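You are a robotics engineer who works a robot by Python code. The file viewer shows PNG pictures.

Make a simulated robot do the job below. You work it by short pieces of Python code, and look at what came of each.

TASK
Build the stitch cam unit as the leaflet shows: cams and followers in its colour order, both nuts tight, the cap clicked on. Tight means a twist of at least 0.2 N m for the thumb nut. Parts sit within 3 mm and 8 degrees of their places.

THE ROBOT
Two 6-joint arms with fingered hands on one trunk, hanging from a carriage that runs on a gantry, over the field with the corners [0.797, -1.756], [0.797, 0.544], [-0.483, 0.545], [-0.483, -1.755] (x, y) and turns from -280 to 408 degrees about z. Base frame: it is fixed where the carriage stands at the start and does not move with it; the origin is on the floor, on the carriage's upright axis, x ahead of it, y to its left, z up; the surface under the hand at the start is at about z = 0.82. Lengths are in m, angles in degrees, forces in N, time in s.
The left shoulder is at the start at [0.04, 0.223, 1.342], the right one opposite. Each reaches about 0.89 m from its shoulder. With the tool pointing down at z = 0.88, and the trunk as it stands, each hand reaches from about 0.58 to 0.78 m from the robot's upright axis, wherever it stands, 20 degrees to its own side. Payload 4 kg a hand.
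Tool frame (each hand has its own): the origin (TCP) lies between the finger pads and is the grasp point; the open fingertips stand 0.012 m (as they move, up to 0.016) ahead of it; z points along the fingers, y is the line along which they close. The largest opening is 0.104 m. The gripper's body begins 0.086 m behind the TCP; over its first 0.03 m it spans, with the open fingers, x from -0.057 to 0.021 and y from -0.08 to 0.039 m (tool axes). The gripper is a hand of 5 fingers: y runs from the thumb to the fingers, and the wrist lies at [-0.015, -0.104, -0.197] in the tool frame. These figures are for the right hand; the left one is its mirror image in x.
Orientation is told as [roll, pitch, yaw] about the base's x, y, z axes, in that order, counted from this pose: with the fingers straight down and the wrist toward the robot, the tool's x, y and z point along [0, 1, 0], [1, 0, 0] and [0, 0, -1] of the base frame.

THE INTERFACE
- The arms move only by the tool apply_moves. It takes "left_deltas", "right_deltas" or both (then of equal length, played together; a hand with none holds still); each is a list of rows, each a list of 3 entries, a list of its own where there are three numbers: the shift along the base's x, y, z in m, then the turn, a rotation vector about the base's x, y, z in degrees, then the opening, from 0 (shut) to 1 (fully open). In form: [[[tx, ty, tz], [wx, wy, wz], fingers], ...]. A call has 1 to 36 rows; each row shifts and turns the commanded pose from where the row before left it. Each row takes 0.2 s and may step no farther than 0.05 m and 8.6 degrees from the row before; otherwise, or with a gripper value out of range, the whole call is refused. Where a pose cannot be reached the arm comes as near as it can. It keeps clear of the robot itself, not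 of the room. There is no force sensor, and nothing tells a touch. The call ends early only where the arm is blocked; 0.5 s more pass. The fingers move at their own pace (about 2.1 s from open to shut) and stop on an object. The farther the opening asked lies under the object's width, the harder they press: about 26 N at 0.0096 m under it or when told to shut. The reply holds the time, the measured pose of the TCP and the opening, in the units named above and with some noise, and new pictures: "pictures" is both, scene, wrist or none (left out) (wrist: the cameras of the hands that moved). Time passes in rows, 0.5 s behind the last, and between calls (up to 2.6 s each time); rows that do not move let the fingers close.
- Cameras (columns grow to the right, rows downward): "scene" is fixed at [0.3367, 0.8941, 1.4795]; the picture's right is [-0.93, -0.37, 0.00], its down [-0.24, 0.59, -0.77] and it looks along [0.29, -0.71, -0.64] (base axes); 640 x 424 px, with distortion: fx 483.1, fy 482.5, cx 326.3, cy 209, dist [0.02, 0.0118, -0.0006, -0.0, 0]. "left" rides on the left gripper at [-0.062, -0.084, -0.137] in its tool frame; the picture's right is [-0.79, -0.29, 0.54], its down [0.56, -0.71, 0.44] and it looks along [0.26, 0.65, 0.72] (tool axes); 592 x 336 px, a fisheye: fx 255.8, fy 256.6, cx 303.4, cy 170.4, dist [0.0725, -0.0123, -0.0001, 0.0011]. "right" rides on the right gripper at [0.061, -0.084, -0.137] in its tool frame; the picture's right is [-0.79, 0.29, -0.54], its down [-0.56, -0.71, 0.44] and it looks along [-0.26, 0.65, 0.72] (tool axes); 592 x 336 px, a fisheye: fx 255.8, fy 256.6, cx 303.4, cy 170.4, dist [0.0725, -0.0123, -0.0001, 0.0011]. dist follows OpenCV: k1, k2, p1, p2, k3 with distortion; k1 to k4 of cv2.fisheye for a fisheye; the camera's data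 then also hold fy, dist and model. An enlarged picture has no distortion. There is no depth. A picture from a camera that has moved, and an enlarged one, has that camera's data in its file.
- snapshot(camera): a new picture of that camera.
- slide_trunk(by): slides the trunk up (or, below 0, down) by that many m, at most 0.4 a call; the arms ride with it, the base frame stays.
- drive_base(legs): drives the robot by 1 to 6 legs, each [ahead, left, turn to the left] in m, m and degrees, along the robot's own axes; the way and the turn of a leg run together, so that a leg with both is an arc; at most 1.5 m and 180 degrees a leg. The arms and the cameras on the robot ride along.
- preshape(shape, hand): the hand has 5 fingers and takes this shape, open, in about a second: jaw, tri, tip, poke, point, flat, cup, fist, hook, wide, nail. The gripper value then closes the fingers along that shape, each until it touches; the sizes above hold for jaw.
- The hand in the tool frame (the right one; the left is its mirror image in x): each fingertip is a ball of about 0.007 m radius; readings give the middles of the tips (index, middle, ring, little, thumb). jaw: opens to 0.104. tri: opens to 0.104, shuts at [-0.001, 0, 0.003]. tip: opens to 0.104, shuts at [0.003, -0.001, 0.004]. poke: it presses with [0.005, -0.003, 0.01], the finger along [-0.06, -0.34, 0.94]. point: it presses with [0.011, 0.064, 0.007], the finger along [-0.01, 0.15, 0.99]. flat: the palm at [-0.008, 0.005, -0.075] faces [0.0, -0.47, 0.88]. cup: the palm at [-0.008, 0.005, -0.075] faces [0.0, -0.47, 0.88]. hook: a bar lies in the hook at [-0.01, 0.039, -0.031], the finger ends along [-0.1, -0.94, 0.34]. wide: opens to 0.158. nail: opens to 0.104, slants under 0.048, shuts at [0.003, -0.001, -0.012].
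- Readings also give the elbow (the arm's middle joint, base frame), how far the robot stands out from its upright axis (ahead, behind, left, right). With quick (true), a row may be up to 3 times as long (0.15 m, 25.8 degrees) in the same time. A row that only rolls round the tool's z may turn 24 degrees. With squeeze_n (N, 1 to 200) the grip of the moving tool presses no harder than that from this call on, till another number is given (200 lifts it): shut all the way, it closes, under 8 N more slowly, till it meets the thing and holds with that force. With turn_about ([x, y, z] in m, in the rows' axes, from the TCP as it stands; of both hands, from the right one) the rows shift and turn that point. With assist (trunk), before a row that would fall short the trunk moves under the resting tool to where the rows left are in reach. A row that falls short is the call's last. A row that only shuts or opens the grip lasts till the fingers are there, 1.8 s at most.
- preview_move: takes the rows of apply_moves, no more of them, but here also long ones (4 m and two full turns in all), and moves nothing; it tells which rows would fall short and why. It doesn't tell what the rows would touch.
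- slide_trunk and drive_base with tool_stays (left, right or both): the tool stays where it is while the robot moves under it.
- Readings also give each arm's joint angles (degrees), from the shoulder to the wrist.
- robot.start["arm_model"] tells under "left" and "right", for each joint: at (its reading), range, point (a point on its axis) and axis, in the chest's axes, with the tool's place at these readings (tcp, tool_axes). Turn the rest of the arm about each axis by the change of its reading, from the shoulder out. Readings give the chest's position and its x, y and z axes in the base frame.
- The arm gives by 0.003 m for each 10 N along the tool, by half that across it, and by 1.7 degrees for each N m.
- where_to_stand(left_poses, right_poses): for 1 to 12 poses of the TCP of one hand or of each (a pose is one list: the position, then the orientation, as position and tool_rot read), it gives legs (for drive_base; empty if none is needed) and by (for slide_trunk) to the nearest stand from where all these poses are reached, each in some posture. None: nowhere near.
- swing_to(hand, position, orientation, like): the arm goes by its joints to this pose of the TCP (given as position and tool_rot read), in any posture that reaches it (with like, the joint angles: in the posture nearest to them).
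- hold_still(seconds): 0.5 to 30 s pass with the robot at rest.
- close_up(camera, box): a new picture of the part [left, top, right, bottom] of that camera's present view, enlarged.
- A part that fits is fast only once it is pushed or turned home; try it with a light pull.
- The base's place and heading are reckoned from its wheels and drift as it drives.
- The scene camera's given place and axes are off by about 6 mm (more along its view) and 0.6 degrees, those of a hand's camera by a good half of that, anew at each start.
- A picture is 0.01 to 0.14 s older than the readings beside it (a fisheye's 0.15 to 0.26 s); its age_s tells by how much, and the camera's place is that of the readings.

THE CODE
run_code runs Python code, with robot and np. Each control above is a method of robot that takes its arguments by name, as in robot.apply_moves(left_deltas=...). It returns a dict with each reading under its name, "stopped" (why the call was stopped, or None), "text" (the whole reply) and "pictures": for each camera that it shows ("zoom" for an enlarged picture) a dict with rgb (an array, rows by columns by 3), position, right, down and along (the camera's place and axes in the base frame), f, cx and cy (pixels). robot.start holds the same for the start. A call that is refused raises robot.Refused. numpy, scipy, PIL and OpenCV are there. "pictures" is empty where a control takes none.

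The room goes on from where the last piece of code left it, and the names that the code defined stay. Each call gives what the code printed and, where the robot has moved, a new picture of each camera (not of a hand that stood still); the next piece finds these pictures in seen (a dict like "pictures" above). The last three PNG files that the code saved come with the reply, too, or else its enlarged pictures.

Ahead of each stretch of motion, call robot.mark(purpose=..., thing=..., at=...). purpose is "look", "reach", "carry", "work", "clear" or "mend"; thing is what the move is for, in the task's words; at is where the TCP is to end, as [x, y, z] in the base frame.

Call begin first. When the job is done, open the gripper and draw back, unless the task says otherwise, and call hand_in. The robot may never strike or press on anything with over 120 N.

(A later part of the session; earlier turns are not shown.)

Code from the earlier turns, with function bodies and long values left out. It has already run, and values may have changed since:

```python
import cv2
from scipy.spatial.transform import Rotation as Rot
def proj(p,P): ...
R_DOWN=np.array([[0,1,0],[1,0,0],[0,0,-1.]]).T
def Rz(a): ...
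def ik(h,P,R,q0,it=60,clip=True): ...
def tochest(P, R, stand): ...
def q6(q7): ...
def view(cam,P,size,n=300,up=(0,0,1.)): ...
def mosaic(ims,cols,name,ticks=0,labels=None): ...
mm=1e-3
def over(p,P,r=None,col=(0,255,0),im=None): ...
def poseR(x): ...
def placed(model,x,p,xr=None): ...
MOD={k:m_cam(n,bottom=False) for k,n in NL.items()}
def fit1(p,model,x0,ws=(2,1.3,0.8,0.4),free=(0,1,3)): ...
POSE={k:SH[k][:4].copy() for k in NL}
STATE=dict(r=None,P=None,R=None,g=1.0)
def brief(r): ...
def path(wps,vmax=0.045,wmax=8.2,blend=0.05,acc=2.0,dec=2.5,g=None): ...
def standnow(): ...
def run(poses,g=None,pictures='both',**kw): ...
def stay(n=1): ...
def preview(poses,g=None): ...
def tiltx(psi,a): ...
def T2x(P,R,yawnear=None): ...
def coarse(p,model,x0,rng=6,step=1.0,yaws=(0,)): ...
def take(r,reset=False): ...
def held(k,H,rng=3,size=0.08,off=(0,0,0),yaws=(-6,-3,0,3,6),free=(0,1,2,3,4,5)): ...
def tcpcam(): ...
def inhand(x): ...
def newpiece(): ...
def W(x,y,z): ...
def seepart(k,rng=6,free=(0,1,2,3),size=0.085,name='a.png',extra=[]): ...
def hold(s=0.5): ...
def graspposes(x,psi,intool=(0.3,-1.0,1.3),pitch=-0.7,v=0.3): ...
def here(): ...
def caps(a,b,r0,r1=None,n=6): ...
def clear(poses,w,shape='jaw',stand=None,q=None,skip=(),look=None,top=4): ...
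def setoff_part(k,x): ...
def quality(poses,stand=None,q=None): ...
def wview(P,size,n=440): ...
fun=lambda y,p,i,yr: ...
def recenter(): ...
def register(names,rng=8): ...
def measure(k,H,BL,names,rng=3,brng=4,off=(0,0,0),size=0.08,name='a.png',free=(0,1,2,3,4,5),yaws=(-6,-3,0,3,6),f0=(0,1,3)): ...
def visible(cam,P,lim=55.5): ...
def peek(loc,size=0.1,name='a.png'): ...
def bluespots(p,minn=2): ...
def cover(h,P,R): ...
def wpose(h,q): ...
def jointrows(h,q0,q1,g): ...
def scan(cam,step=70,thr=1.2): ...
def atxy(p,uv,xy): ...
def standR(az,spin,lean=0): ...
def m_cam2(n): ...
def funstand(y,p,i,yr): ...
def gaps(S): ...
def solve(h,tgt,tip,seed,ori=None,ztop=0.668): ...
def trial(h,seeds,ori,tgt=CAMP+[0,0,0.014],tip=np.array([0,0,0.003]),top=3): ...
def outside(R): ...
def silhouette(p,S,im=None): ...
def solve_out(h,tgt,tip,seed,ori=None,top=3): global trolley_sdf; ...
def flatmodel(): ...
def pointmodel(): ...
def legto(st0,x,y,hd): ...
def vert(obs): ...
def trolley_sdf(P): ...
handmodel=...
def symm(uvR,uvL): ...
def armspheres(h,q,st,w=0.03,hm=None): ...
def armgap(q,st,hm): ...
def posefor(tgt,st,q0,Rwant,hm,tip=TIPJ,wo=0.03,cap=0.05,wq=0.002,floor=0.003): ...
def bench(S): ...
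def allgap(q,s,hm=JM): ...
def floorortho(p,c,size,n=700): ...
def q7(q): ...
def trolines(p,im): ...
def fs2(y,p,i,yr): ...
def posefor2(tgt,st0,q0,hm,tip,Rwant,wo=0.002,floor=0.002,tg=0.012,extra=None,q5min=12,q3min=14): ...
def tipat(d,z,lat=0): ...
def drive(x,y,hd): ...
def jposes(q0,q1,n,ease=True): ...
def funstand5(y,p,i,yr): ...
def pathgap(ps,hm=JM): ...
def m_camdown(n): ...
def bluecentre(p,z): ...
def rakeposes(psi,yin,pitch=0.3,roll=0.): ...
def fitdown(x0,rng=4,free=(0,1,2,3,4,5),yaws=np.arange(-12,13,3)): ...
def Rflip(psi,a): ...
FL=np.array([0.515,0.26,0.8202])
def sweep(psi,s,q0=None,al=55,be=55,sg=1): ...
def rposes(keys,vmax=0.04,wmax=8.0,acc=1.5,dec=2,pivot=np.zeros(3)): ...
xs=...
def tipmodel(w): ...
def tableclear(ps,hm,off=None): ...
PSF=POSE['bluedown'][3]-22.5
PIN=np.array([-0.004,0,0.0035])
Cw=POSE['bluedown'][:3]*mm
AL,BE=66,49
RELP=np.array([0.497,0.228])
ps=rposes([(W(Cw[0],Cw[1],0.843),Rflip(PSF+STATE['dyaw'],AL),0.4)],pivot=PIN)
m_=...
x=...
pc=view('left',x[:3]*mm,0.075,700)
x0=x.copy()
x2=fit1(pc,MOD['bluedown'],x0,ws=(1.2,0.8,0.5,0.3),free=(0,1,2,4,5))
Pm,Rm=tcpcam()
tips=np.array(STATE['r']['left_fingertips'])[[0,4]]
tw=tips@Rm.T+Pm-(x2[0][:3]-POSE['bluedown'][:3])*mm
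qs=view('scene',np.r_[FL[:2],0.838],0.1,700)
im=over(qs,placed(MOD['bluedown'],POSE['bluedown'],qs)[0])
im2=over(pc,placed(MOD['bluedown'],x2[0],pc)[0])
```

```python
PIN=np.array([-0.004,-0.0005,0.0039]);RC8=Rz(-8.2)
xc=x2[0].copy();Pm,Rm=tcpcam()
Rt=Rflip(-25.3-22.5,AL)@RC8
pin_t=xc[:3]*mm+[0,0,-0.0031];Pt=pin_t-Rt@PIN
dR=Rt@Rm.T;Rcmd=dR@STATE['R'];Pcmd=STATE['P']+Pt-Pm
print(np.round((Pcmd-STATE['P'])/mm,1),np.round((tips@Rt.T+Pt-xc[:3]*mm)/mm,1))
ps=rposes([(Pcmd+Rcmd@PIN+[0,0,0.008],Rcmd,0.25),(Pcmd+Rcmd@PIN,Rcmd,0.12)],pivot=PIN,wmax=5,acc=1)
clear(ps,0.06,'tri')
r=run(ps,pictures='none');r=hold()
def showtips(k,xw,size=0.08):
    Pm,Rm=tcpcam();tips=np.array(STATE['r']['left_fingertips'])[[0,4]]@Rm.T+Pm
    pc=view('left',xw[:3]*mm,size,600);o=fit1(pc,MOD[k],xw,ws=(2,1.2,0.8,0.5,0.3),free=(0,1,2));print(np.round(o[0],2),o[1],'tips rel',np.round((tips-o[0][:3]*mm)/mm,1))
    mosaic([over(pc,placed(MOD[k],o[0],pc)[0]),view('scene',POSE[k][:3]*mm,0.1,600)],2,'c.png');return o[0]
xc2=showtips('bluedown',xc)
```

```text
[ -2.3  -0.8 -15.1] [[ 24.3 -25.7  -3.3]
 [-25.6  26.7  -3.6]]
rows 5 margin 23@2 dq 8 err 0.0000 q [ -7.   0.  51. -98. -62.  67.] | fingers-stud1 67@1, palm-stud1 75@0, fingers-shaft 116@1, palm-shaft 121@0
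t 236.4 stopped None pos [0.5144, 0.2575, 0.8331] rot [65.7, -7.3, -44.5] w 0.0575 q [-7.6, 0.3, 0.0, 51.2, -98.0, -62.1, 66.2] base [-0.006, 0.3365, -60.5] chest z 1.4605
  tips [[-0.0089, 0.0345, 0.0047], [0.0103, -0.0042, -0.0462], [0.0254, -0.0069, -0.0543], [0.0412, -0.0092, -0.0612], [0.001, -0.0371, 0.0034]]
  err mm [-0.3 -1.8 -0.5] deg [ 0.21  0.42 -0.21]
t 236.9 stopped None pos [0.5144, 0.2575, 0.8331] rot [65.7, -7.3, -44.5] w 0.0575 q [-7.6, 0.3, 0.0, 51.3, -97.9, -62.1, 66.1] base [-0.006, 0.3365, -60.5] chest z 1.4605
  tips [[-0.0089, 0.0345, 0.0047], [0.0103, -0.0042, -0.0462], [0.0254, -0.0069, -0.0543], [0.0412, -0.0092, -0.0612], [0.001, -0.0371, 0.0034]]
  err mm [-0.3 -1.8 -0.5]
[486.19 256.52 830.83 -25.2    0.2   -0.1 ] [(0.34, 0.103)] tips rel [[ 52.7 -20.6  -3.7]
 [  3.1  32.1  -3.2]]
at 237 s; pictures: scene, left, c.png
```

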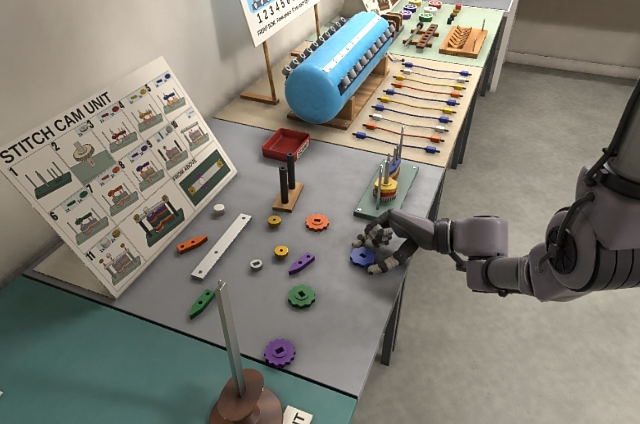

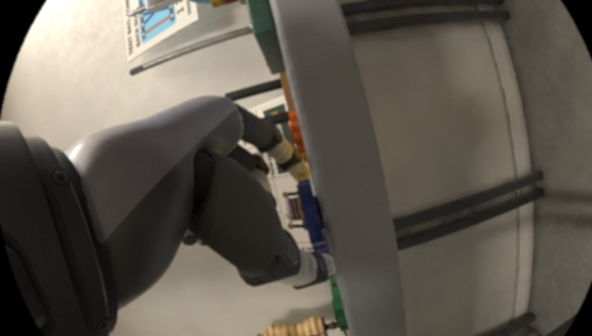

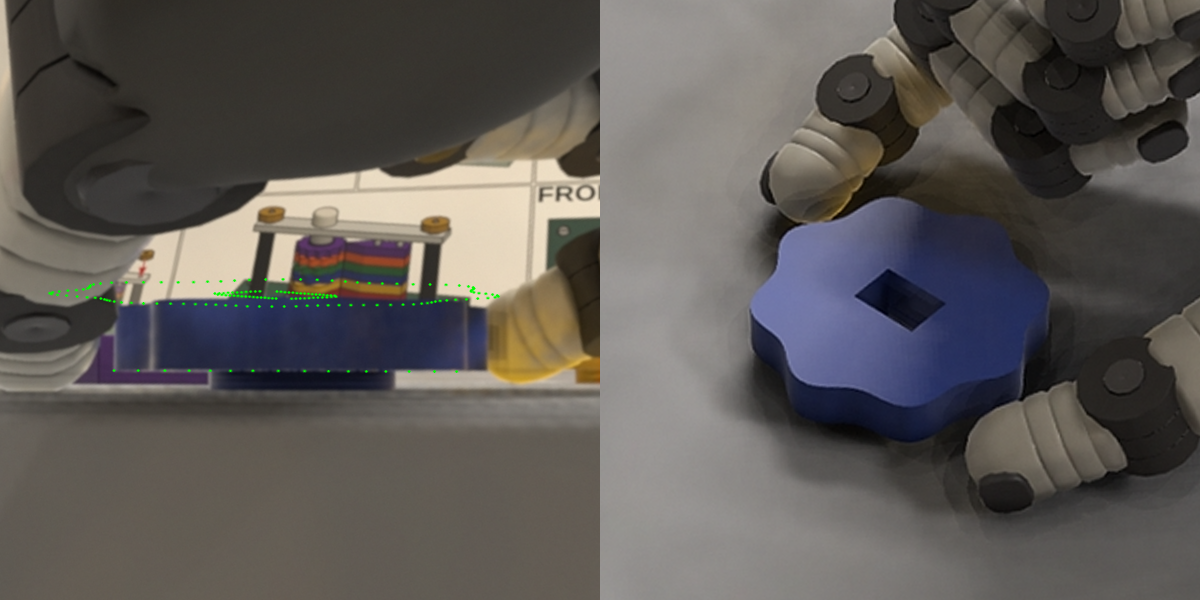

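```python
r=run(stay(2),0.036/0.104,pictures='none',squeeze_n=12)
i1=view('scene',POSE['bluedown'][:3]*mm,0.1,500)
pin0=STATE['P']+STATE['R']@PIN
ps=rposes([(pin0+[0,0,0.008],STATE['R'],0.12)],pivot=PIN,acc=1,dec=1)
r=run(ps,pictures='none');r=hold()
Pm,Rm=tcpcam()
mosaic([i1,view('scene',POSE['bluedown'][:3]*mm,0.1,500),view('left',Pm+Rm@PIN,0.085,500)],3,'c.png')
```

```text
t 238.4 stopped None pos [0.5144, 0.2578, 0.8328] rot [65.7, -7.4, -44.6] w 0.0421 q [-7.6, 0.3, 0.0, 51.2, -98.0, -62.1, 66.2] base [-0.006, 0.3365, -60.5] chest z 1.4605
  tips [[-0.0081, 0.0273, 0.0034], [0.0098, -0.0036, -0.0553], [0.0273, -0.0052, -0.0622], [0.042, -0.0094, -0.0676], [0.0014, -0.0298, 0.003]]
  err mm [-0.3 -1.5 -0.8] deg [ 0.14  0.35 -0.31]
t 239.5 stopped None pos [0.514, 0.2585, 0.8402] rot [65.7, -7.4, -44.6] w 0.0421 q [-8.5, 0.3, 0.0, 53.9, -97.1, -61.9, 64.3] base [-0.006, 0.3365, -60.5] chest z 1.4605
  tips [[-0.0081, 0.0273, 0.0034], [0.0102, -0.0033, -0.0588], [0.0273, -0.004, -0.066], [0.0429, -0.0076, -0.0701], [0.0014, -0.0298, 0.003]]
  err mm [-0.7 -0.8 -1.4] deg [ 0.14  0.35 -0.31]
t 240.0 stopped None pos [0.5139, 0.2586, 0.84] rot [65.7, -7.4, -44.6] w 0.0421 q [-8.5, 0.3, 0.0, 53.9, -97.1, -61.9, 64.3] base [-0.006, 0.3365, -60.5] chest z 1.4605
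  tips [[-0.0081, 0.0273, 0.0034], [0.0102, -0.0033, -0.0588], [0.0273, -0.004, -0.066], [0.0429, -0.0076, -0.0701], [0.0014, -0.0298, 0.003]]
  err mm [-0.8 -0.7 -1.6]
at 240 s; pictures: scene, left, c.png
```

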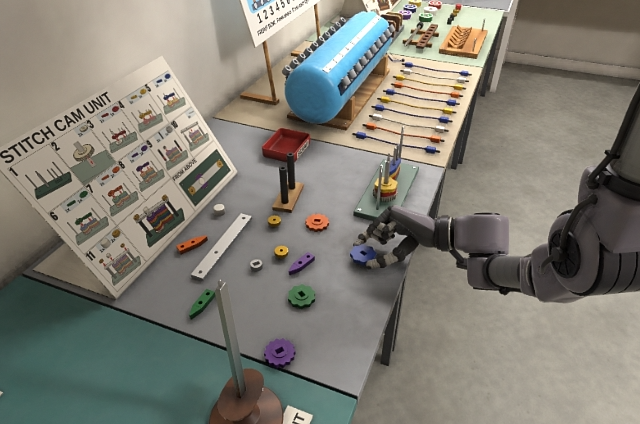

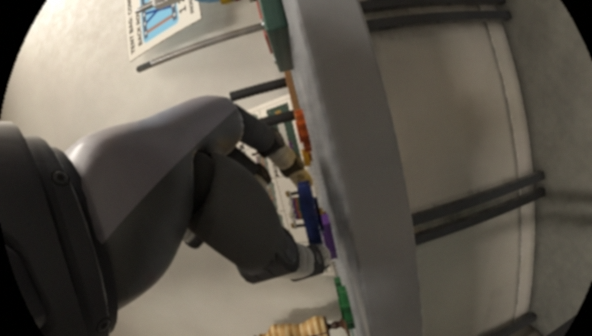

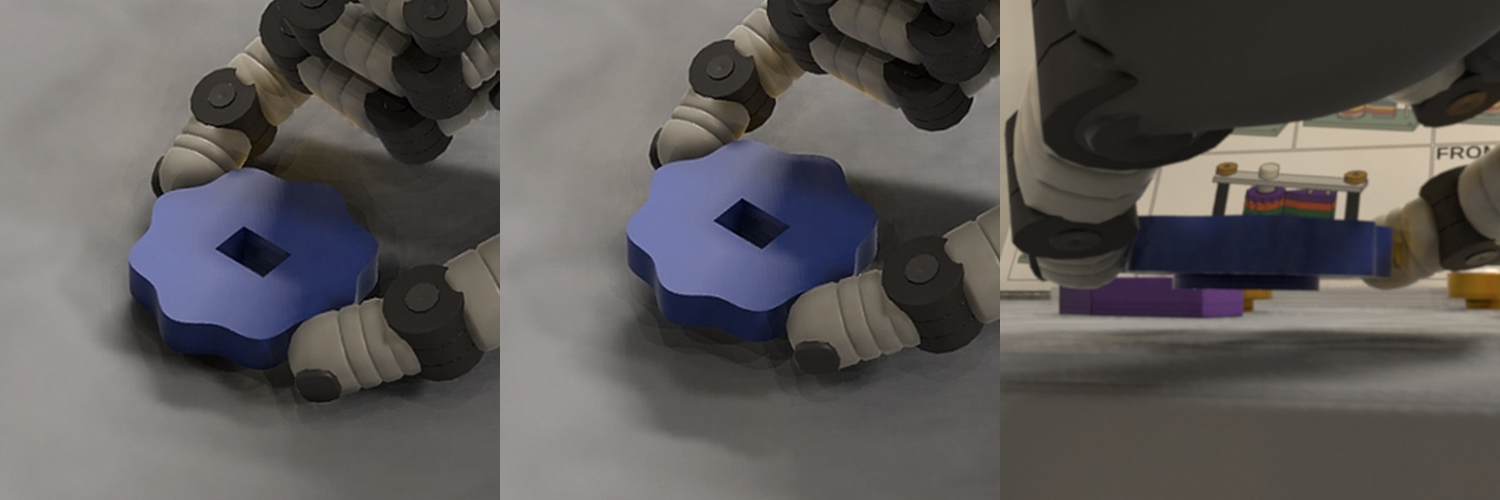

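```python
Pm,Rm=tcpcam();dRc=STATE['R']@Rm.T
pin_now_world_z=0.83115-0.0034+0.0072
pin0=STATE['P']+STATE['R']@PIN;dz0=pin0[2]-pin_now_world_z;print(dz0,STATE['off'])
def Rf(a_): return dRc@Rflip(-47.8,a_)@RC8
rel=np.r_[W(*RELP,0)[:2],0.82015+0.0226+0.002+dz0]
ps=rposes([(np.r_[pin0[:2],0.850+dz0],Rf(42),0.25),(np.r_[rel[:2]*0.6+pin0[:2]*0.4,0.851+dz0],Rf(0),0.25),(np.r_[rel[:2],0.850+dz0],Rf(-40),0.25),(rel,Rf(-BE),0.12)],pivot=PIN,wmax=7.5)
clear(ps,0.044,'tri');tableclear(ps,tipmodel(0.044));print(quality(ps));preview(ps)
```

```text
0.001423122379050401 [0.002  0.0007 0.0006]
rows 18 margin 23@0 dq 22 err 0.0000 q [-18.  38.  77. 108. -33. -21.] | fingers-stud1 68@0, palm-stud1 75@0, arm-pole 113@17, fingers-shaft 117@0
table: thumb 9.4@0, fingers 9.7@17, palm 30.7@17, barrel 58.1@0, cam 77.9@0
(np.float64(16.4347619932312), np.float64(22.387272084823593))
every row is in reach
left fingertips at the last pose, as now bent (base frame): [[0.517, 0.208, 0.845], [0.537, 0.27, 0.876], [0.546, 0.284, 0.868], [0.553, 0.296, 0.859], [0.479, 0.251, 0.845]]
at 240 s; pictures: scene
```

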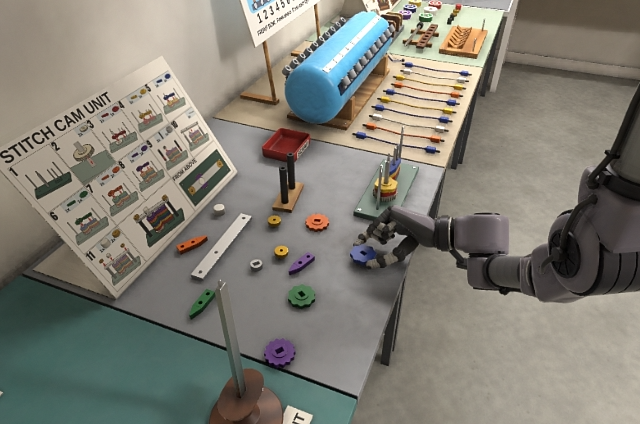

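```python
robot.mark(purpose='mend',thing='blue cam',at=ps[-1][0].tolist())
r=run(ps);r=hold()
Pm,Rm=tcpcam()
mosaic([view('scene',np.r_[RELP,0.84],0.12,600),view('left',Pm+Rm@PIN,0.1,600)],2,'c.png')
```

```text
t 244.1 stopped None pos [0.5022, 0.2302, 0.8442] rot [-48.6, 5.6, -42.1] w 0.0419 q [-18.3, 37.7, 0.0, 76.7, 109.0, -33.2, -21.6] base [-0.006, 0.3365, -60.5] chest z 1.4605
  tips [[-0.0081, 0.0273, 0.0034], [0.0102, -0.0033, -0.0588], [0.0273, -0.004, -0.066], [0.0429, -0.0076, -0.0701], [-0.0004, -0.0298, 0.0032]]
  err mm [-0.9 -2.3 -1.5] deg [-0.16 -0.14  0.08]
t 244.6 stopped None pos [0.5018, 0.2303, 0.8444] rot [-48.6, 5.7, -42.2] w 0.0419 q [-18.4, 37.7, 0.0, 76.8, 108.9, -33.2, -21.5] base [-0.006, 0.3365, -60.5] chest z 1.4605
  tips [[-0.0081, 0.0273, 0.0034], [0.0102, -0.0033, -0.0588], [0.0273, -0.004, -0.066], [0.0429, -0.0076, -0.0701], [-0.0004, -0.0298, 0.0032]]
  err mm [-1.3 -2.2 -1.3]
at 245 s; pictures: scene, left, c.png
```

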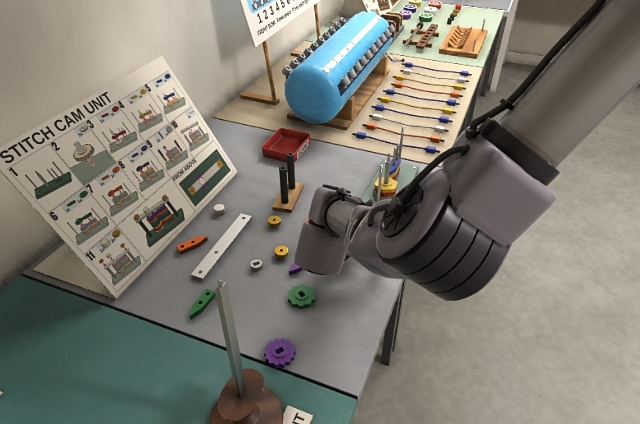

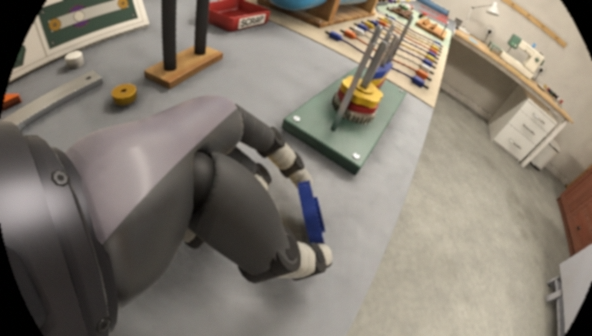

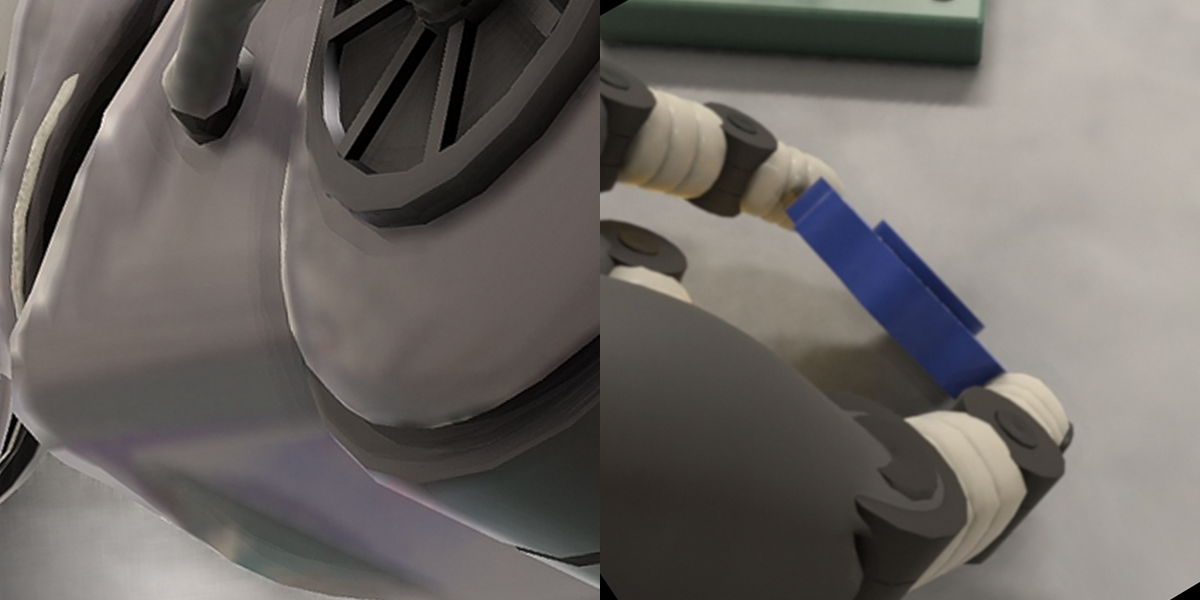

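```python
P=STATE['P']+[0,0,-0.0015]
r=run([(P,STATE['R'],STATE['psi'])]*4,[STATE['g']]*2+[0.07/0.104]*2,pictures='none')
pin0=STATE['P']+STATE['R']@PIN
Rv_=Rot.from_rotvec(np.radians(tiltx(-10,-0.7))).as_matrix()@Rz(-10)@R_DOWN
ps=rposes([(pin0+[0,0,0.03],STATE['R'],0.4),(pin0+[0.015,0.015,0.045],Rf(-10),0.5),(pin0+[0.018,0.018,0.03],Rv_,0.5)],pivot=PIN)
clear(ps,0.07,'tri');print(quality(ps))
n0=4
r=run(ps[:n0]);r=hold()
```

```text
t 246.4 stopped None pos [0.5027, 0.2319, 0.8433] rot [-48.6, 5.7, -42.2] w 0.0706 q [-18.0, 37.5, 0.0, 76.1, 109.1, -33.5, -22.1] base [-0.006, 0.3365, -60.5] chest z 1.4605
  tips [[-0.0091, 0.0413, 0.0037], [0.0095, -0.0044, -0.0483], [0.0264, -0.0059, -0.0559], [0.0422, -0.0098, -0.0619], [0.0003, -0.0427, 0.0029]]
  err mm [-0.4 -0.6 -0.9] deg [-0.09 -0.06 -0.02]
rows 13 margin 35@12 dq 25 err 0.0000 q [-21.  12.  98. -23. -58.  66.] | fingers-stud1 69@1, arm-pole 105@2, palm-stud1 105@12, fingers-shaft 124@1
(np.float64(15.091182122073171), np.float64(24.84484034478818))
t 247.6 stopped None pos [0.5067, 0.2383, 0.8783] rot [-38.7, 5.2, -41.6] w 0.0711 q [-27.0, 39.5, 0.0, 94.7, 74.5, -25.4, 9.8] base [-0.006, 0.3365, -60.5] chest z 1.4605
  tips [[-0.0091, 0.0413, 0.0037], [0.0095, -0.0044, -0.0483], [0.0264, -0.0059, -0.0559], [0.0422, -0.0098, -0.0619], [0.0003, -0.0427, 0.0029]]
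  err mm [-0.2  1.9 -0.7] deg [ 0.18  0.41 -0.4 ]
t 248.1 stopped None pos [0.5066, 0.2378, 0.878] rot [-38.8, 5.1, -41.6] w 0.0711 q [-26.9, 39.4, 0.0, 94.7, 74.7, -25.3, 9.6] base [-0.006, 0.3365, -60.5] chest z 1.4605
  tips [[-0.0091, 0.0413, 0.0037], [0.0095, -0.0044, -0.0483], [0.0264, -0.0059, -0.0559], [0.0422, -0.0098, -0.0619], [0.0003, -0.0427, 0.0029]]
  err mm [-0.3  1.4 -1. ]
at 248 s; pictures: scene, left
```

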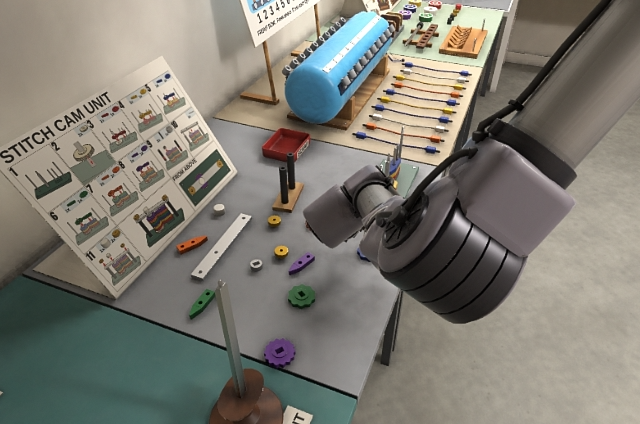

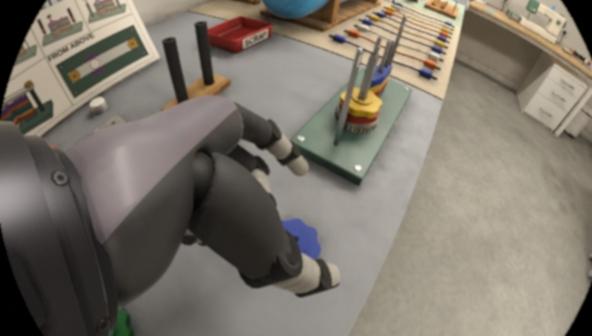

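```python
Rv_=Rot.from_rotvec(np.radians(tiltx(-3,-0.7))).as_matrix()@Rz(-3)@R_DOWN
cb=np.array([0.509,0.239])
ps=rposes([(W(cb[0],cb[1],0.880),Rf(-10),0.5),(W(cb[0],cb[1],0.862),Rv_,0.5)])
clear(ps,0.07,'tri');print(quality(ps))
robot.mark(purpose='reach',thing='blue cam',at=[0.509,0.239,0.833])
r=run(ps,pictures='none')
r=robot.preshape(shape='jaw',hand='left');take(r);STATE['g']=1.0;brief(r)
pc=view('left',np.r_[cb,0.83],0.11,600);qs=view('scene',np.r_[cb,0.83],0.11,600)
c0=bluecentre(pc,0.828);print(c0)
mosaic([pc,qs],2,'c.png')
```

```text
rows 11 margin 31@10 dq 20 err 0.0000 q [-17.   8.  93. -29. -60.  72.] | fingers-stud1 73@4, palm-stud1 95@8, arm-pole 121@0, thumb-stud1 125@10
(np.float64(15.361491335910014), np.float64(19.84284014111163))
t 250.6 stopped None pos [0.5101, 0.2391, 0.8612] rot [-0.3, -0.6, -3.2] w 0.0711 q [-17.4, 7.9, 0.0, 93.4, -29.1, -59.2, 72.5] base [-0.006, 0.3365, -60.5] chest z 1.4605
  tips [[-0.0091, 0.0413, 0.0037], [0.0095, -0.0044, -0.0483], [0.0264, -0.0059, -0.0559], [0.0422, -0.0098, -0.0619], [0.0003, -0.0427, 0.0029]]
  err mm [-0.9 -0.6 -1.4] deg [-0.29  0.12 -0.2 ]
t 251.5 stopped None pos [0.51, 0.2394, 0.8609] rot [-0.2, -0.7, -3.4] w 0.0996 q [-17.5, 7.9, 0.0, 93.4, -29.0, -59.1, 72.3] base [-0.006, 0.3365, -60.5] chest z 1.4605
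  tips [[-0.011, 0.0569, 0.0028], [0.0097, 0.0563, 0.0036], [0.0303, 0.0497, 0.0022], [0.0534, 0.0477, -0.0138], [-0.0004, -0.0605, 0.0019]]
[0.5054 0.2361 0.828 ]
at 252 s; pictures: scene, left, c.png
```

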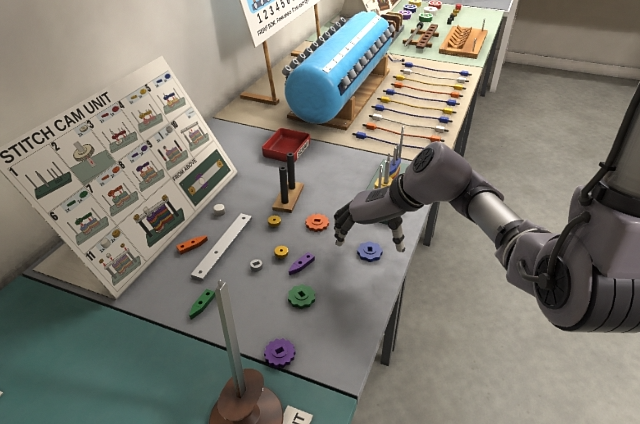

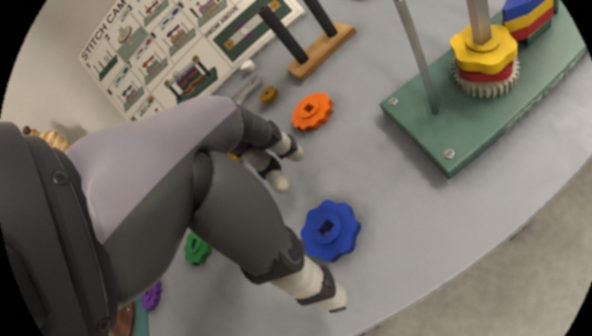

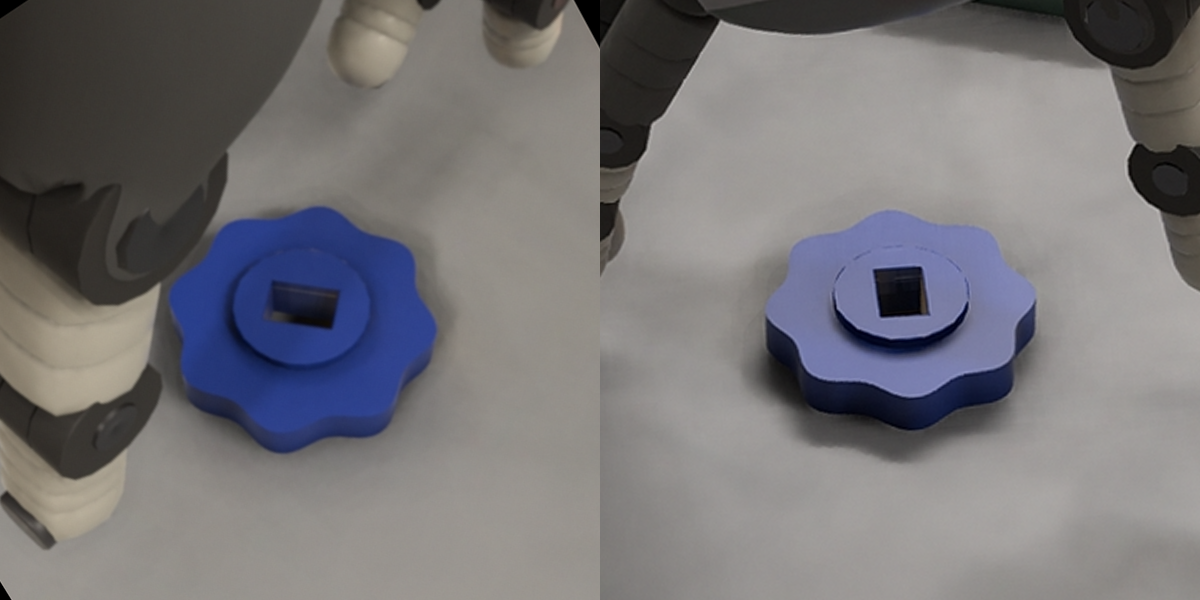

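```python
x0=coarse(qs,MOD['blue'],np.r_[c0[:2]/mm,831.15,-70,0,0],6,0.5,np.arange(-12,13,3));xs=fit1(qs,MOD['blue'],x0,ws=(1.5,1,0.6,0.4,0.3),free=(0,1,3));print(np.round(xs[0],2),xs[1])
POSE['blue']=xs[0];del POSE['bluedown']
x=seepart('blue');setoff_part('blue',x)
pg=x[3]+67.5
ps,H=graspposes(x,pg,intool=(0.8,0.3,0.8),v=0.25)
r=run(ps,0.062/0.104,pictures='none');r=hold()
def check_in(k,H,size=0.08,off=(0,0,0),rng=3,free=(0,1,2,3),scene=True,name='a.png'):
    x,H2,im=held(k,H,rng=rng,size=size,off=off,free=free,yaws=(-4,-2,0,2,4))
    print('   yaw in hand %.1f tilt'%T2x(H2[0],R_DOWN@H2[1],0)[3],np.round(T2x(H2[0],R_DOWN@H2[1])[4:],1))
    w=x[:3]*mm-(STATE['off']+tcpcam()[0]-STATE['P'])
    mosaic([im]+([view('scene',w+poseR(x)@np.array(off),size*1.2,520)] if scene else []),2,name);return x,H2
x,H=check_in('blue',H)
```

```text
[509.04 238.09 831.15 -69.71   0.     0.  ] [(0.92, 0.051)]
blue [508.22 238.21 830.11 -69.67   0.     0.  ] vs plan [-0.37 -0.01  0.34  0.04] [(0.99, 0.036)] sd [0.05 0.03 0.08 0.08] in tool [-0.77 -0.58 30.51]
offset [1.6 0.7 1. ] 0.3
grasp delta [ -0.7  -1.7 -29.7] 1.1
t 252.8 stopped None pos [0.509, 0.2373, 0.8309] rot [0.3, -0.9, -2.2] w 0.0646 q [-15.4, 6.6, 0.0, 85.8, -32.6, -55.3, 76.4] base [-0.006, 0.3365, -60.5] chest z 1.4606
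  tips [[-0.0093, 0.038, 0.0035], [0.0102, 0.0382, 0.0048], [0.0294, 0.0385, 0.0001], [0.0501, 0.0383, -0.0126], [-0.0003, -0.0403, 0.0028]]
  err mm [-1.3 -0.7 -2. ] deg [-0.01 -0.08 -0.29]
t 253.3 stopped None pos [0.5094, 0.2375, 0.831] rot [0.3, -0.9, -2.2] w 0.0628 q [-15.4, 6.7, 0.0, 85.8, -32.5, -55.3, 76.3] base [-0.006, 0.3365, -60.5] chest z 1.4605
  tips [[-0.0093, 0.038, 0.0035], [0.0102, 0.0382, 0.0048], [0.0294, 0.0385, 0.0001], [0.0501, 0.0383, -0.0126], [0.0003, -0.0383, 0.003]]
  err mm [-0.9 -0.5 -1.9]
blue held [512.15 239.84 829.89 -69.43   0.39  -0.21] [(0.79, 0.054)] sd [0.08 0.04 0.11 0.13] in tool [0.79 3.   1.21]
   yaw in hand -67.2 tilt [0.  0.7]
at 253 s; pictures: scene, left, a.png
```

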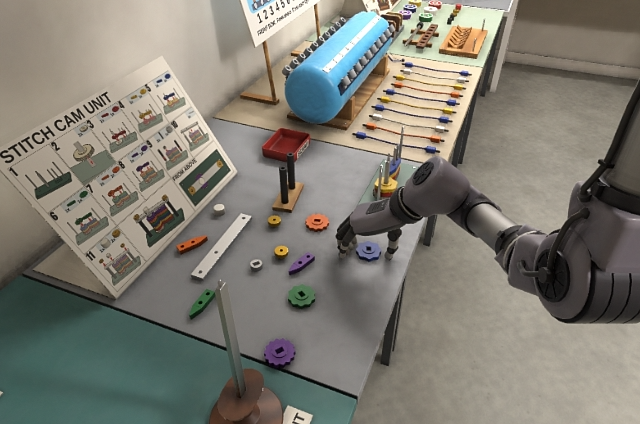

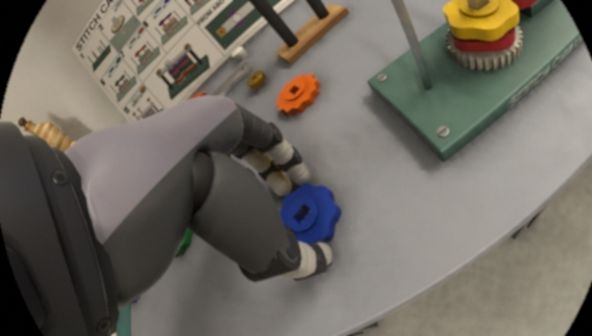

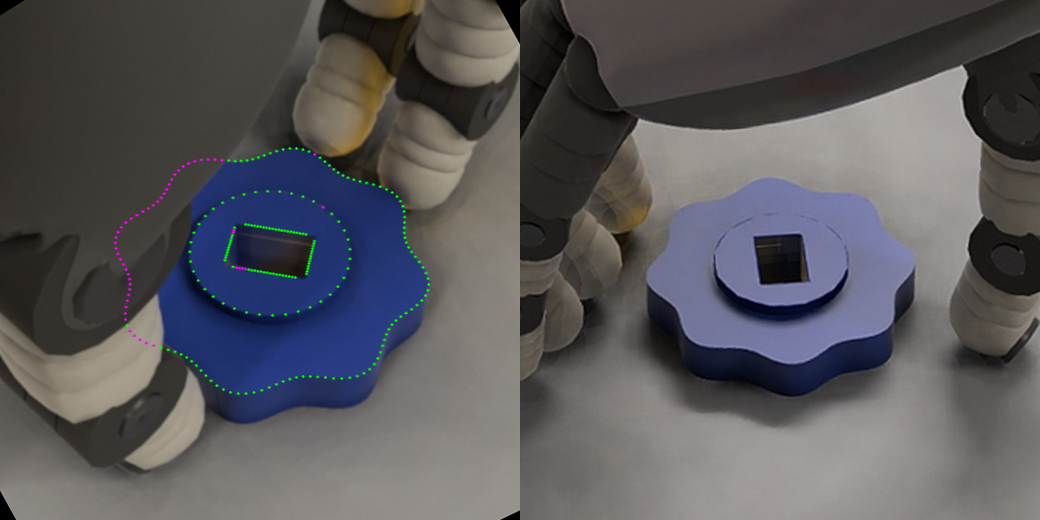

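```python
P=STATE['P']+STATE['R']@np.array([0,1.8,0])*mm+[0,0,-0.0004]
r=run([(P,STATE['R'],STATE['psi'])]*3,[STATE['g'],0.036/0.104,0.036/0.104],pictures='none',squeeze_n=16)
x,H=check_in('blue',(np.array([0.8,0.8,0.8])*mm,H[1]),name='b.png')
robot.mark(purpose='carry',thing='blue cam',at=[0.531,0.0616,0.879])
r=run(path([(STATE['P']+[0,0,0.012],STATE['psi'],0.15,here())],acc=1,dec=0),pictures='none');r=hold()
x,H=check_in('blue',H)
```

```text
t 254.4 stopped None pos [0.51, 0.2374, 0.8316] rot [0.3, -0.7, -2.3] w 0.0423 q [-15.2, 6.9, 0.0, 85.7, -32.1, -55.4, 76.2] base [-0.006, 0.3365, -60.5] chest z 1.4605
  tips [[-0.0081, 0.0269, 0.0043], [0.0093, 0.0267, 0.0038], [0.028, 0.0261, -0.0004], [0.0486, 0.0268, -0.0121], [-0.0002, -0.0319, 0.003]]
  err mm [-2.1 -0.5 -0.9] deg [ 0.    0.12 -0.39]
blue held [508.71 237.86 830.02 -69.14   0.3    0.02] [(0.79, 0.053)] sd [0.07 0.04 0.1  0.12] in tool [ 0.8  -1.7   1.28]
   yaw in hand -66.9 tilt [0.  0.7]
t 255.5 stopped None pos [0.5124, 0.2373, 0.842] rot [0.4, -0.9, -2.3] w 0.0394 q [-15.8, 7.2, 0.0, 88.2, -31.4, -57.0, 75.1] base [-0.006, 0.3365, -60.5] chest z 1.4605
  tips [[-0.0082, 0.0256, 0.0038], [0.0106, 0.0265, 0.004], [0.0274, 0.0177, 0.0006], [0.0473, 0.0194, -0.0115], [0.0009, -0.0312, 0.0027]]
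  err mm [ 0.3 -0.6 -2.5] deg [ 0.09 -0.08 -0.39]
t 256.0 stopped None pos [0.5125, 0.2371, 0.8421] rot [0.4, -1.0, -2.3] w 0.0393 q [-15.7, 7.2, 0.0, 88.2, -31.4, -57.0, 75.1] base [-0.006, 0.3365, -60.5] chest z 1.4605
  tips [[-0.0076, 0.0251, 0.0045], [0.0106, 0.0265, 0.004], [0.0274, 0.0177, 0.0006], [0.0473, 0.0194, -0.0115], [-0.0001, -0.0319, 0.0029]]
  err mm [ 0.4 -0.8 -2.4]
blue held [509.71 239.39 841.22 -68.93   0.37  -0.22] [(0.64, 0.097)] sd [0.12 0.07 0.18 0.2 ] in tool [ 1.17 -1.47  1.72]
   yaw in hand -66.6 tilt [0.  0.7]
at 256 s; pictures: scene, left, b.png, a.png
```

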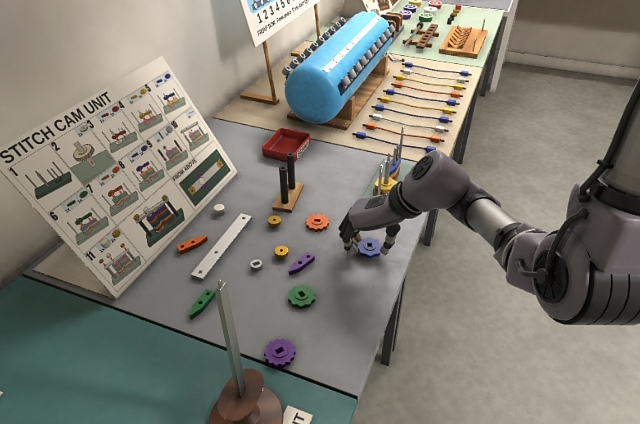

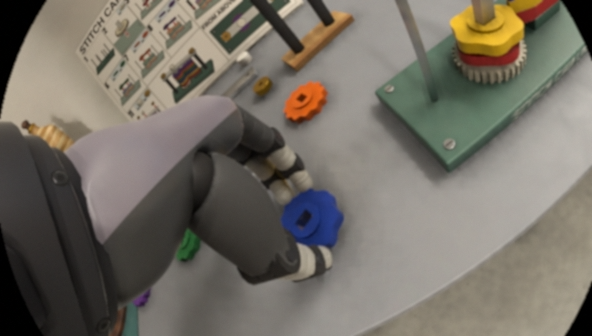

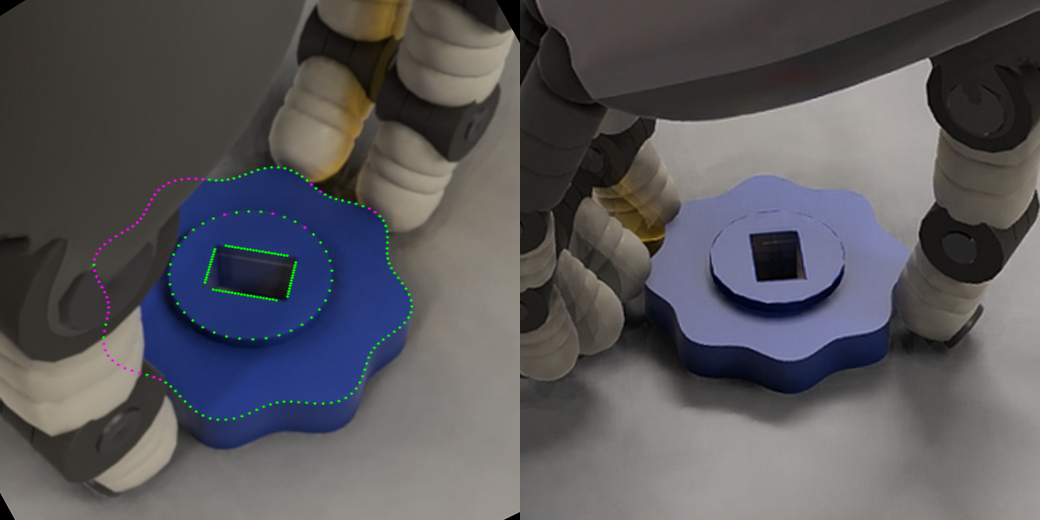

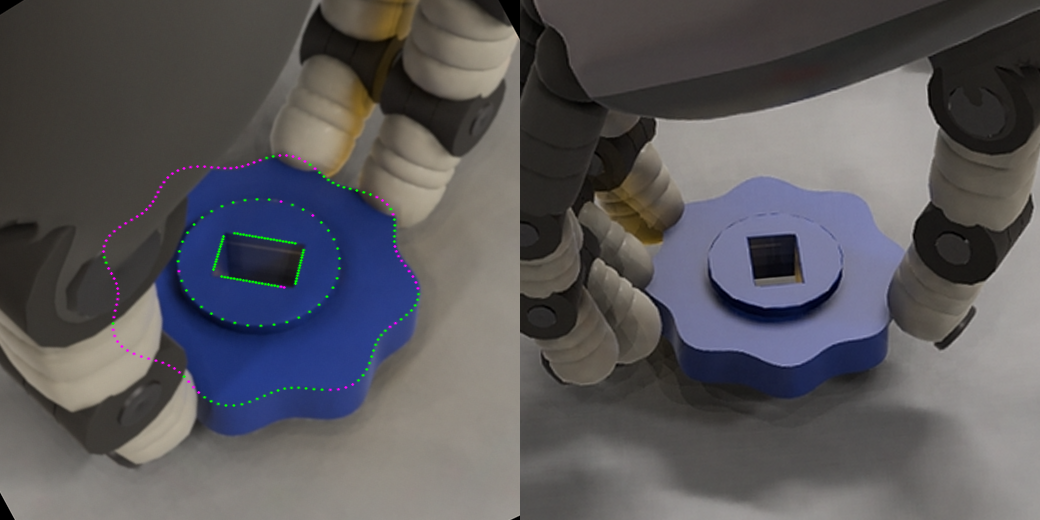

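```python
x,H=check_in('blue',H,free=(0,1,2,3,4,5),rng=0)
pc=view('left',x[:3]*mm,0.08,900)
qs=view('scene',x[:3]*mm-(STATE['off']+tcpcam()[0]-STATE['P']),0.09,900)
mosaic([pc,qs],2,'c.png')
```

```text
blue held [509.45 239.24 841.6  -69.1   -1.39  -0.43] [(0.74, 0.046)] sd [0.1  0.06 0.15 0.12 0.14 0.14] in tool [ 1.02 -1.71  1.34]
   yaw in hand -66.8 tilt [-1.8  0.4]
at 256 s; pictures: a.png, c.png
```

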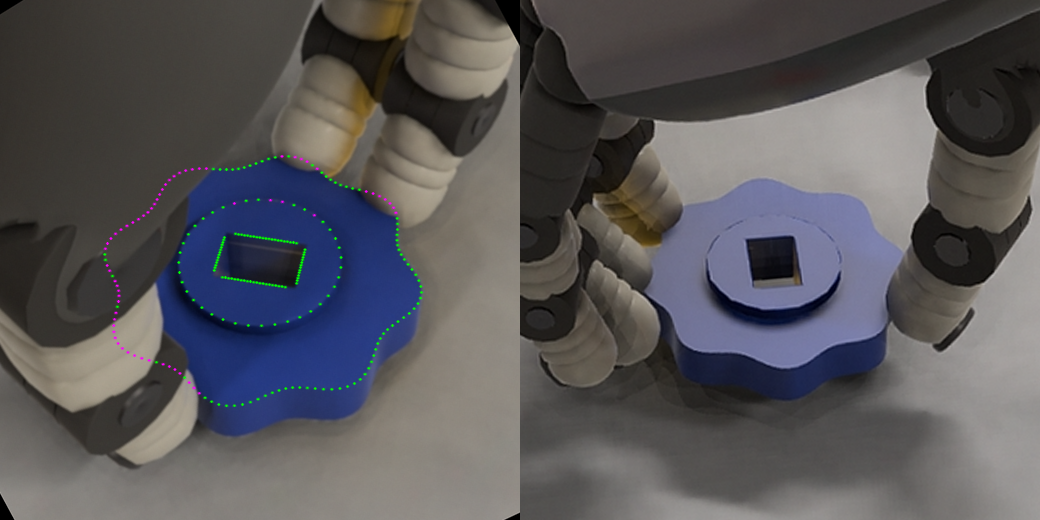

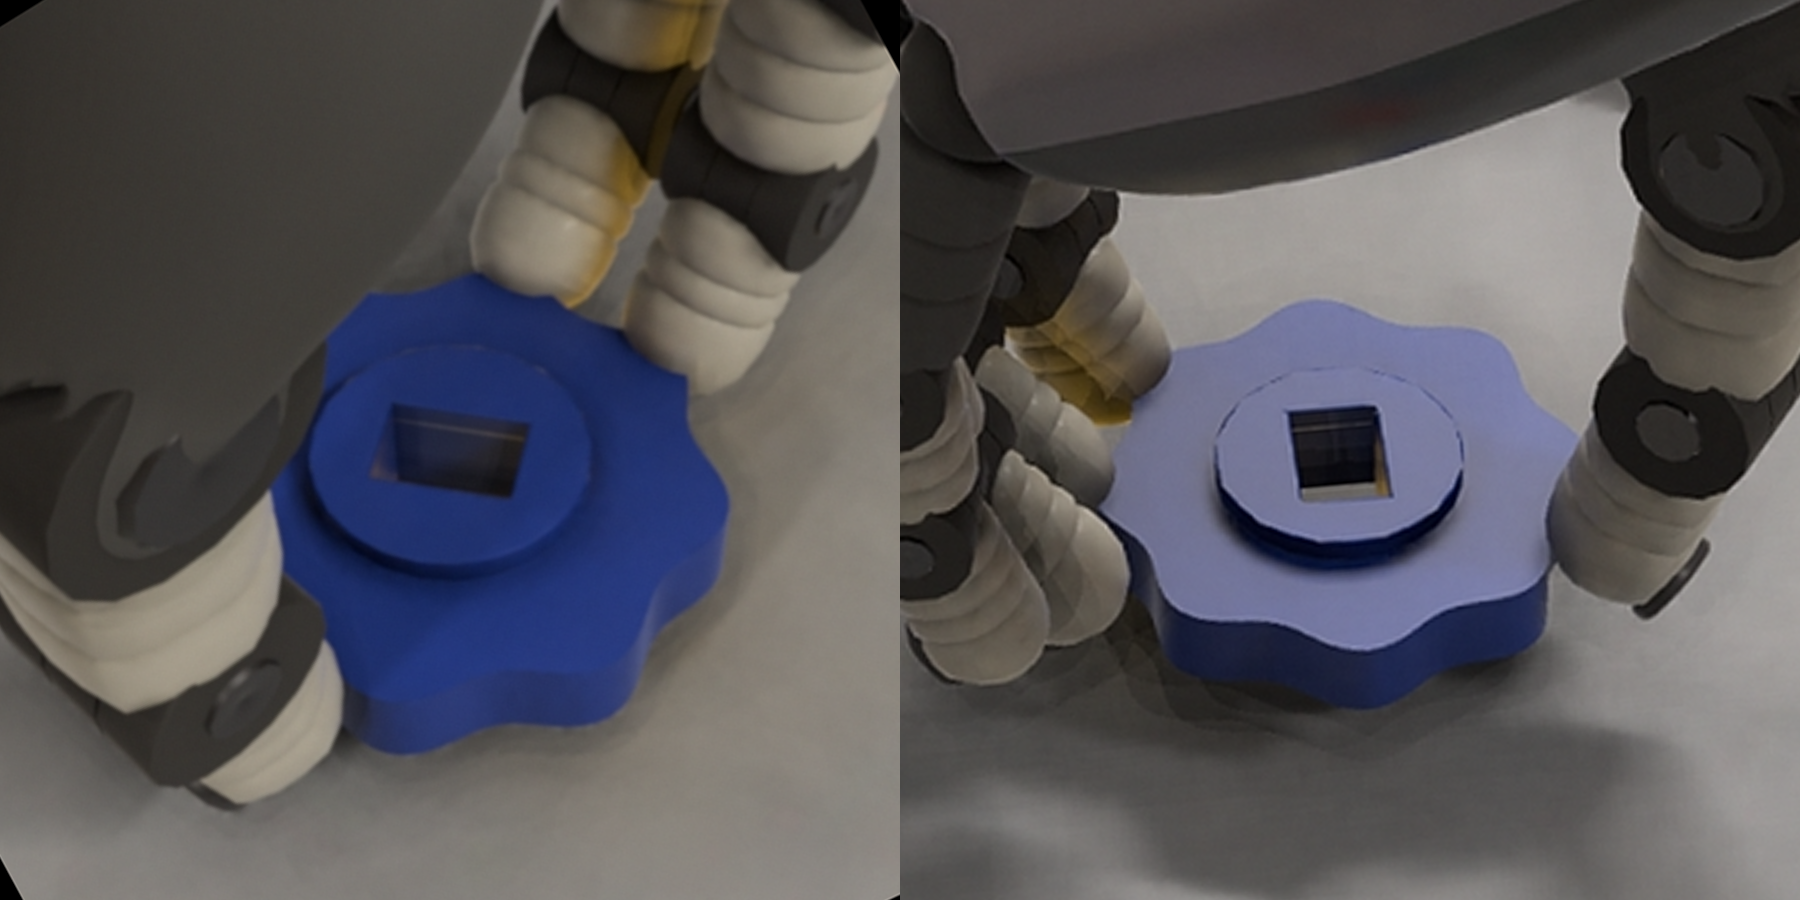

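```python
r=hold(3);newpiece()
x,H=check_in('blue',H,free=(0,1,2,3,4,5),rng=0)
```

```text
t 259.0 stopped None pos [0.5124, 0.2371, 0.842] rot [0.4, -1.0, -2.3] w 0.0382 q [-15.7, 7.2, 0.0, 88.2, -31.4, -57.0, 75.1] base [-0.006, 0.3365, -60.5] chest z 1.4605
  tips [[-0.0076, 0.0251, 0.0045], [0.0106, 0.0265, 0.004], [0.0274, 0.0177, 0.0006], [0.0473, 0.0194, -0.0115], [0.0007, -0.0317, 0.0031]]
  err mm [ 0.3 -0.8 -2.5]
blue held [508.92 239.29 841.24 -69.24  -0.45  -0.5 ] [(0.76, 0.043)] sd [0.11 0.06 0.16 0.13 0.14 0.15] in tool [ 1.04 -2.24  1.68]
   yaw in hand -67.0 tilt [-0.8  0.4]
at 259 s; pictures: scene, a.png
```

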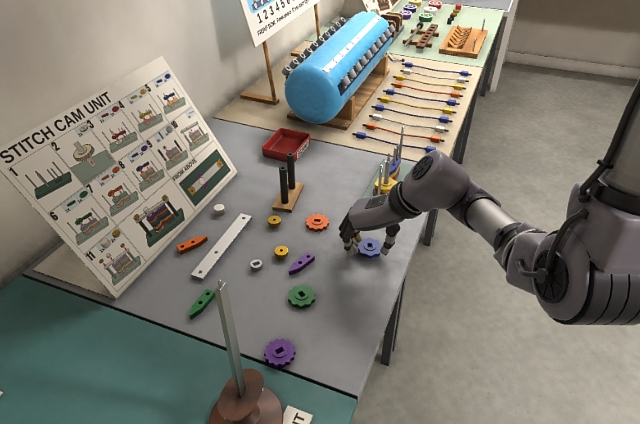

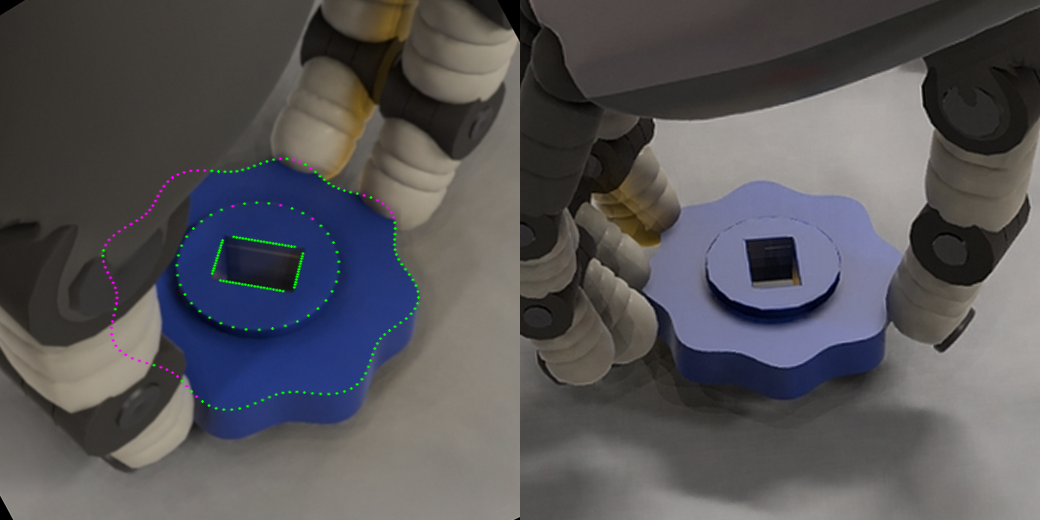

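```python
r=run(stay(1),pictures='none',squeeze_n=7);newpiece()
x,H=check_in('blue',H,free=(0,1,2,3,4,5),rng=0,name='b.png')
r=hold(2);newpiece()
x,H=check_in('blue',H,free=(0,1,2,3,4,5),rng=0)
```

```text
t 259.3 stopped None pos [0.5125, 0.2371, 0.842] rot [0.4, -1.0, -2.3] w 0.0382 q [-15.7, 7.2, 0.0, 88.2, -31.4, -57.0, 75.1] base [-0.006, 0.3365, -60.5] chest z 1.4605
  tips [[-0.0076, 0.0251, 0.0045], [0.0106, 0.0265, 0.004], [0.0274, 0.0177, 0.0006], [0.0473, 0.0194, -0.0115], [0.0007, -0.0317, 0.0031]]
  err mm [ 0.4 -0.8 -2.5] deg [ 0.09 -0.18 -0.39]
blue held [508.9  239.27 841.22 -69.26  -0.46  -0.51] [(0.75, 0.043)] sd [0.11 0.06 0.16 0.12 0.14 0.14] in tool [ 1.03 -2.25  1.69]
   yaw in hand -67.0 tilt [-0.8  0.4]
t 261.3 stopped None pos [0.5124, 0.2371, 0.842] rot [0.4, -1.0, -2.3] w 0.0382 q [-15.7, 7.2, 0.0, 88.2, -31.4, -57.0, 75.1] base [-0.006, 0.3365, -60.5] chest z 1.4605
  tips [[-0.0076, 0.0251, 0.0045], [0.0106, 0.0265, 0.004], [0.0274, 0.0177, 0.0006], [0.0473, 0.0194, -0.0115], [0.0007, -0.0317, 0.0031]]
  err mm [ 0.3 -0.8 -2.5]
blue held [508.85 239.25 841.3  -69.23  -0.5   -0.5 ] [(0.74, 0.041)] sd [0.1  0.06 0.16 0.13 0.14 0.14] in tool [ 1.01 -2.3   1.62]
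   yaw in hand -66.9 tilt [-0.9  0.4]
at 261 s; pictures: scene, b.png, a.png
```

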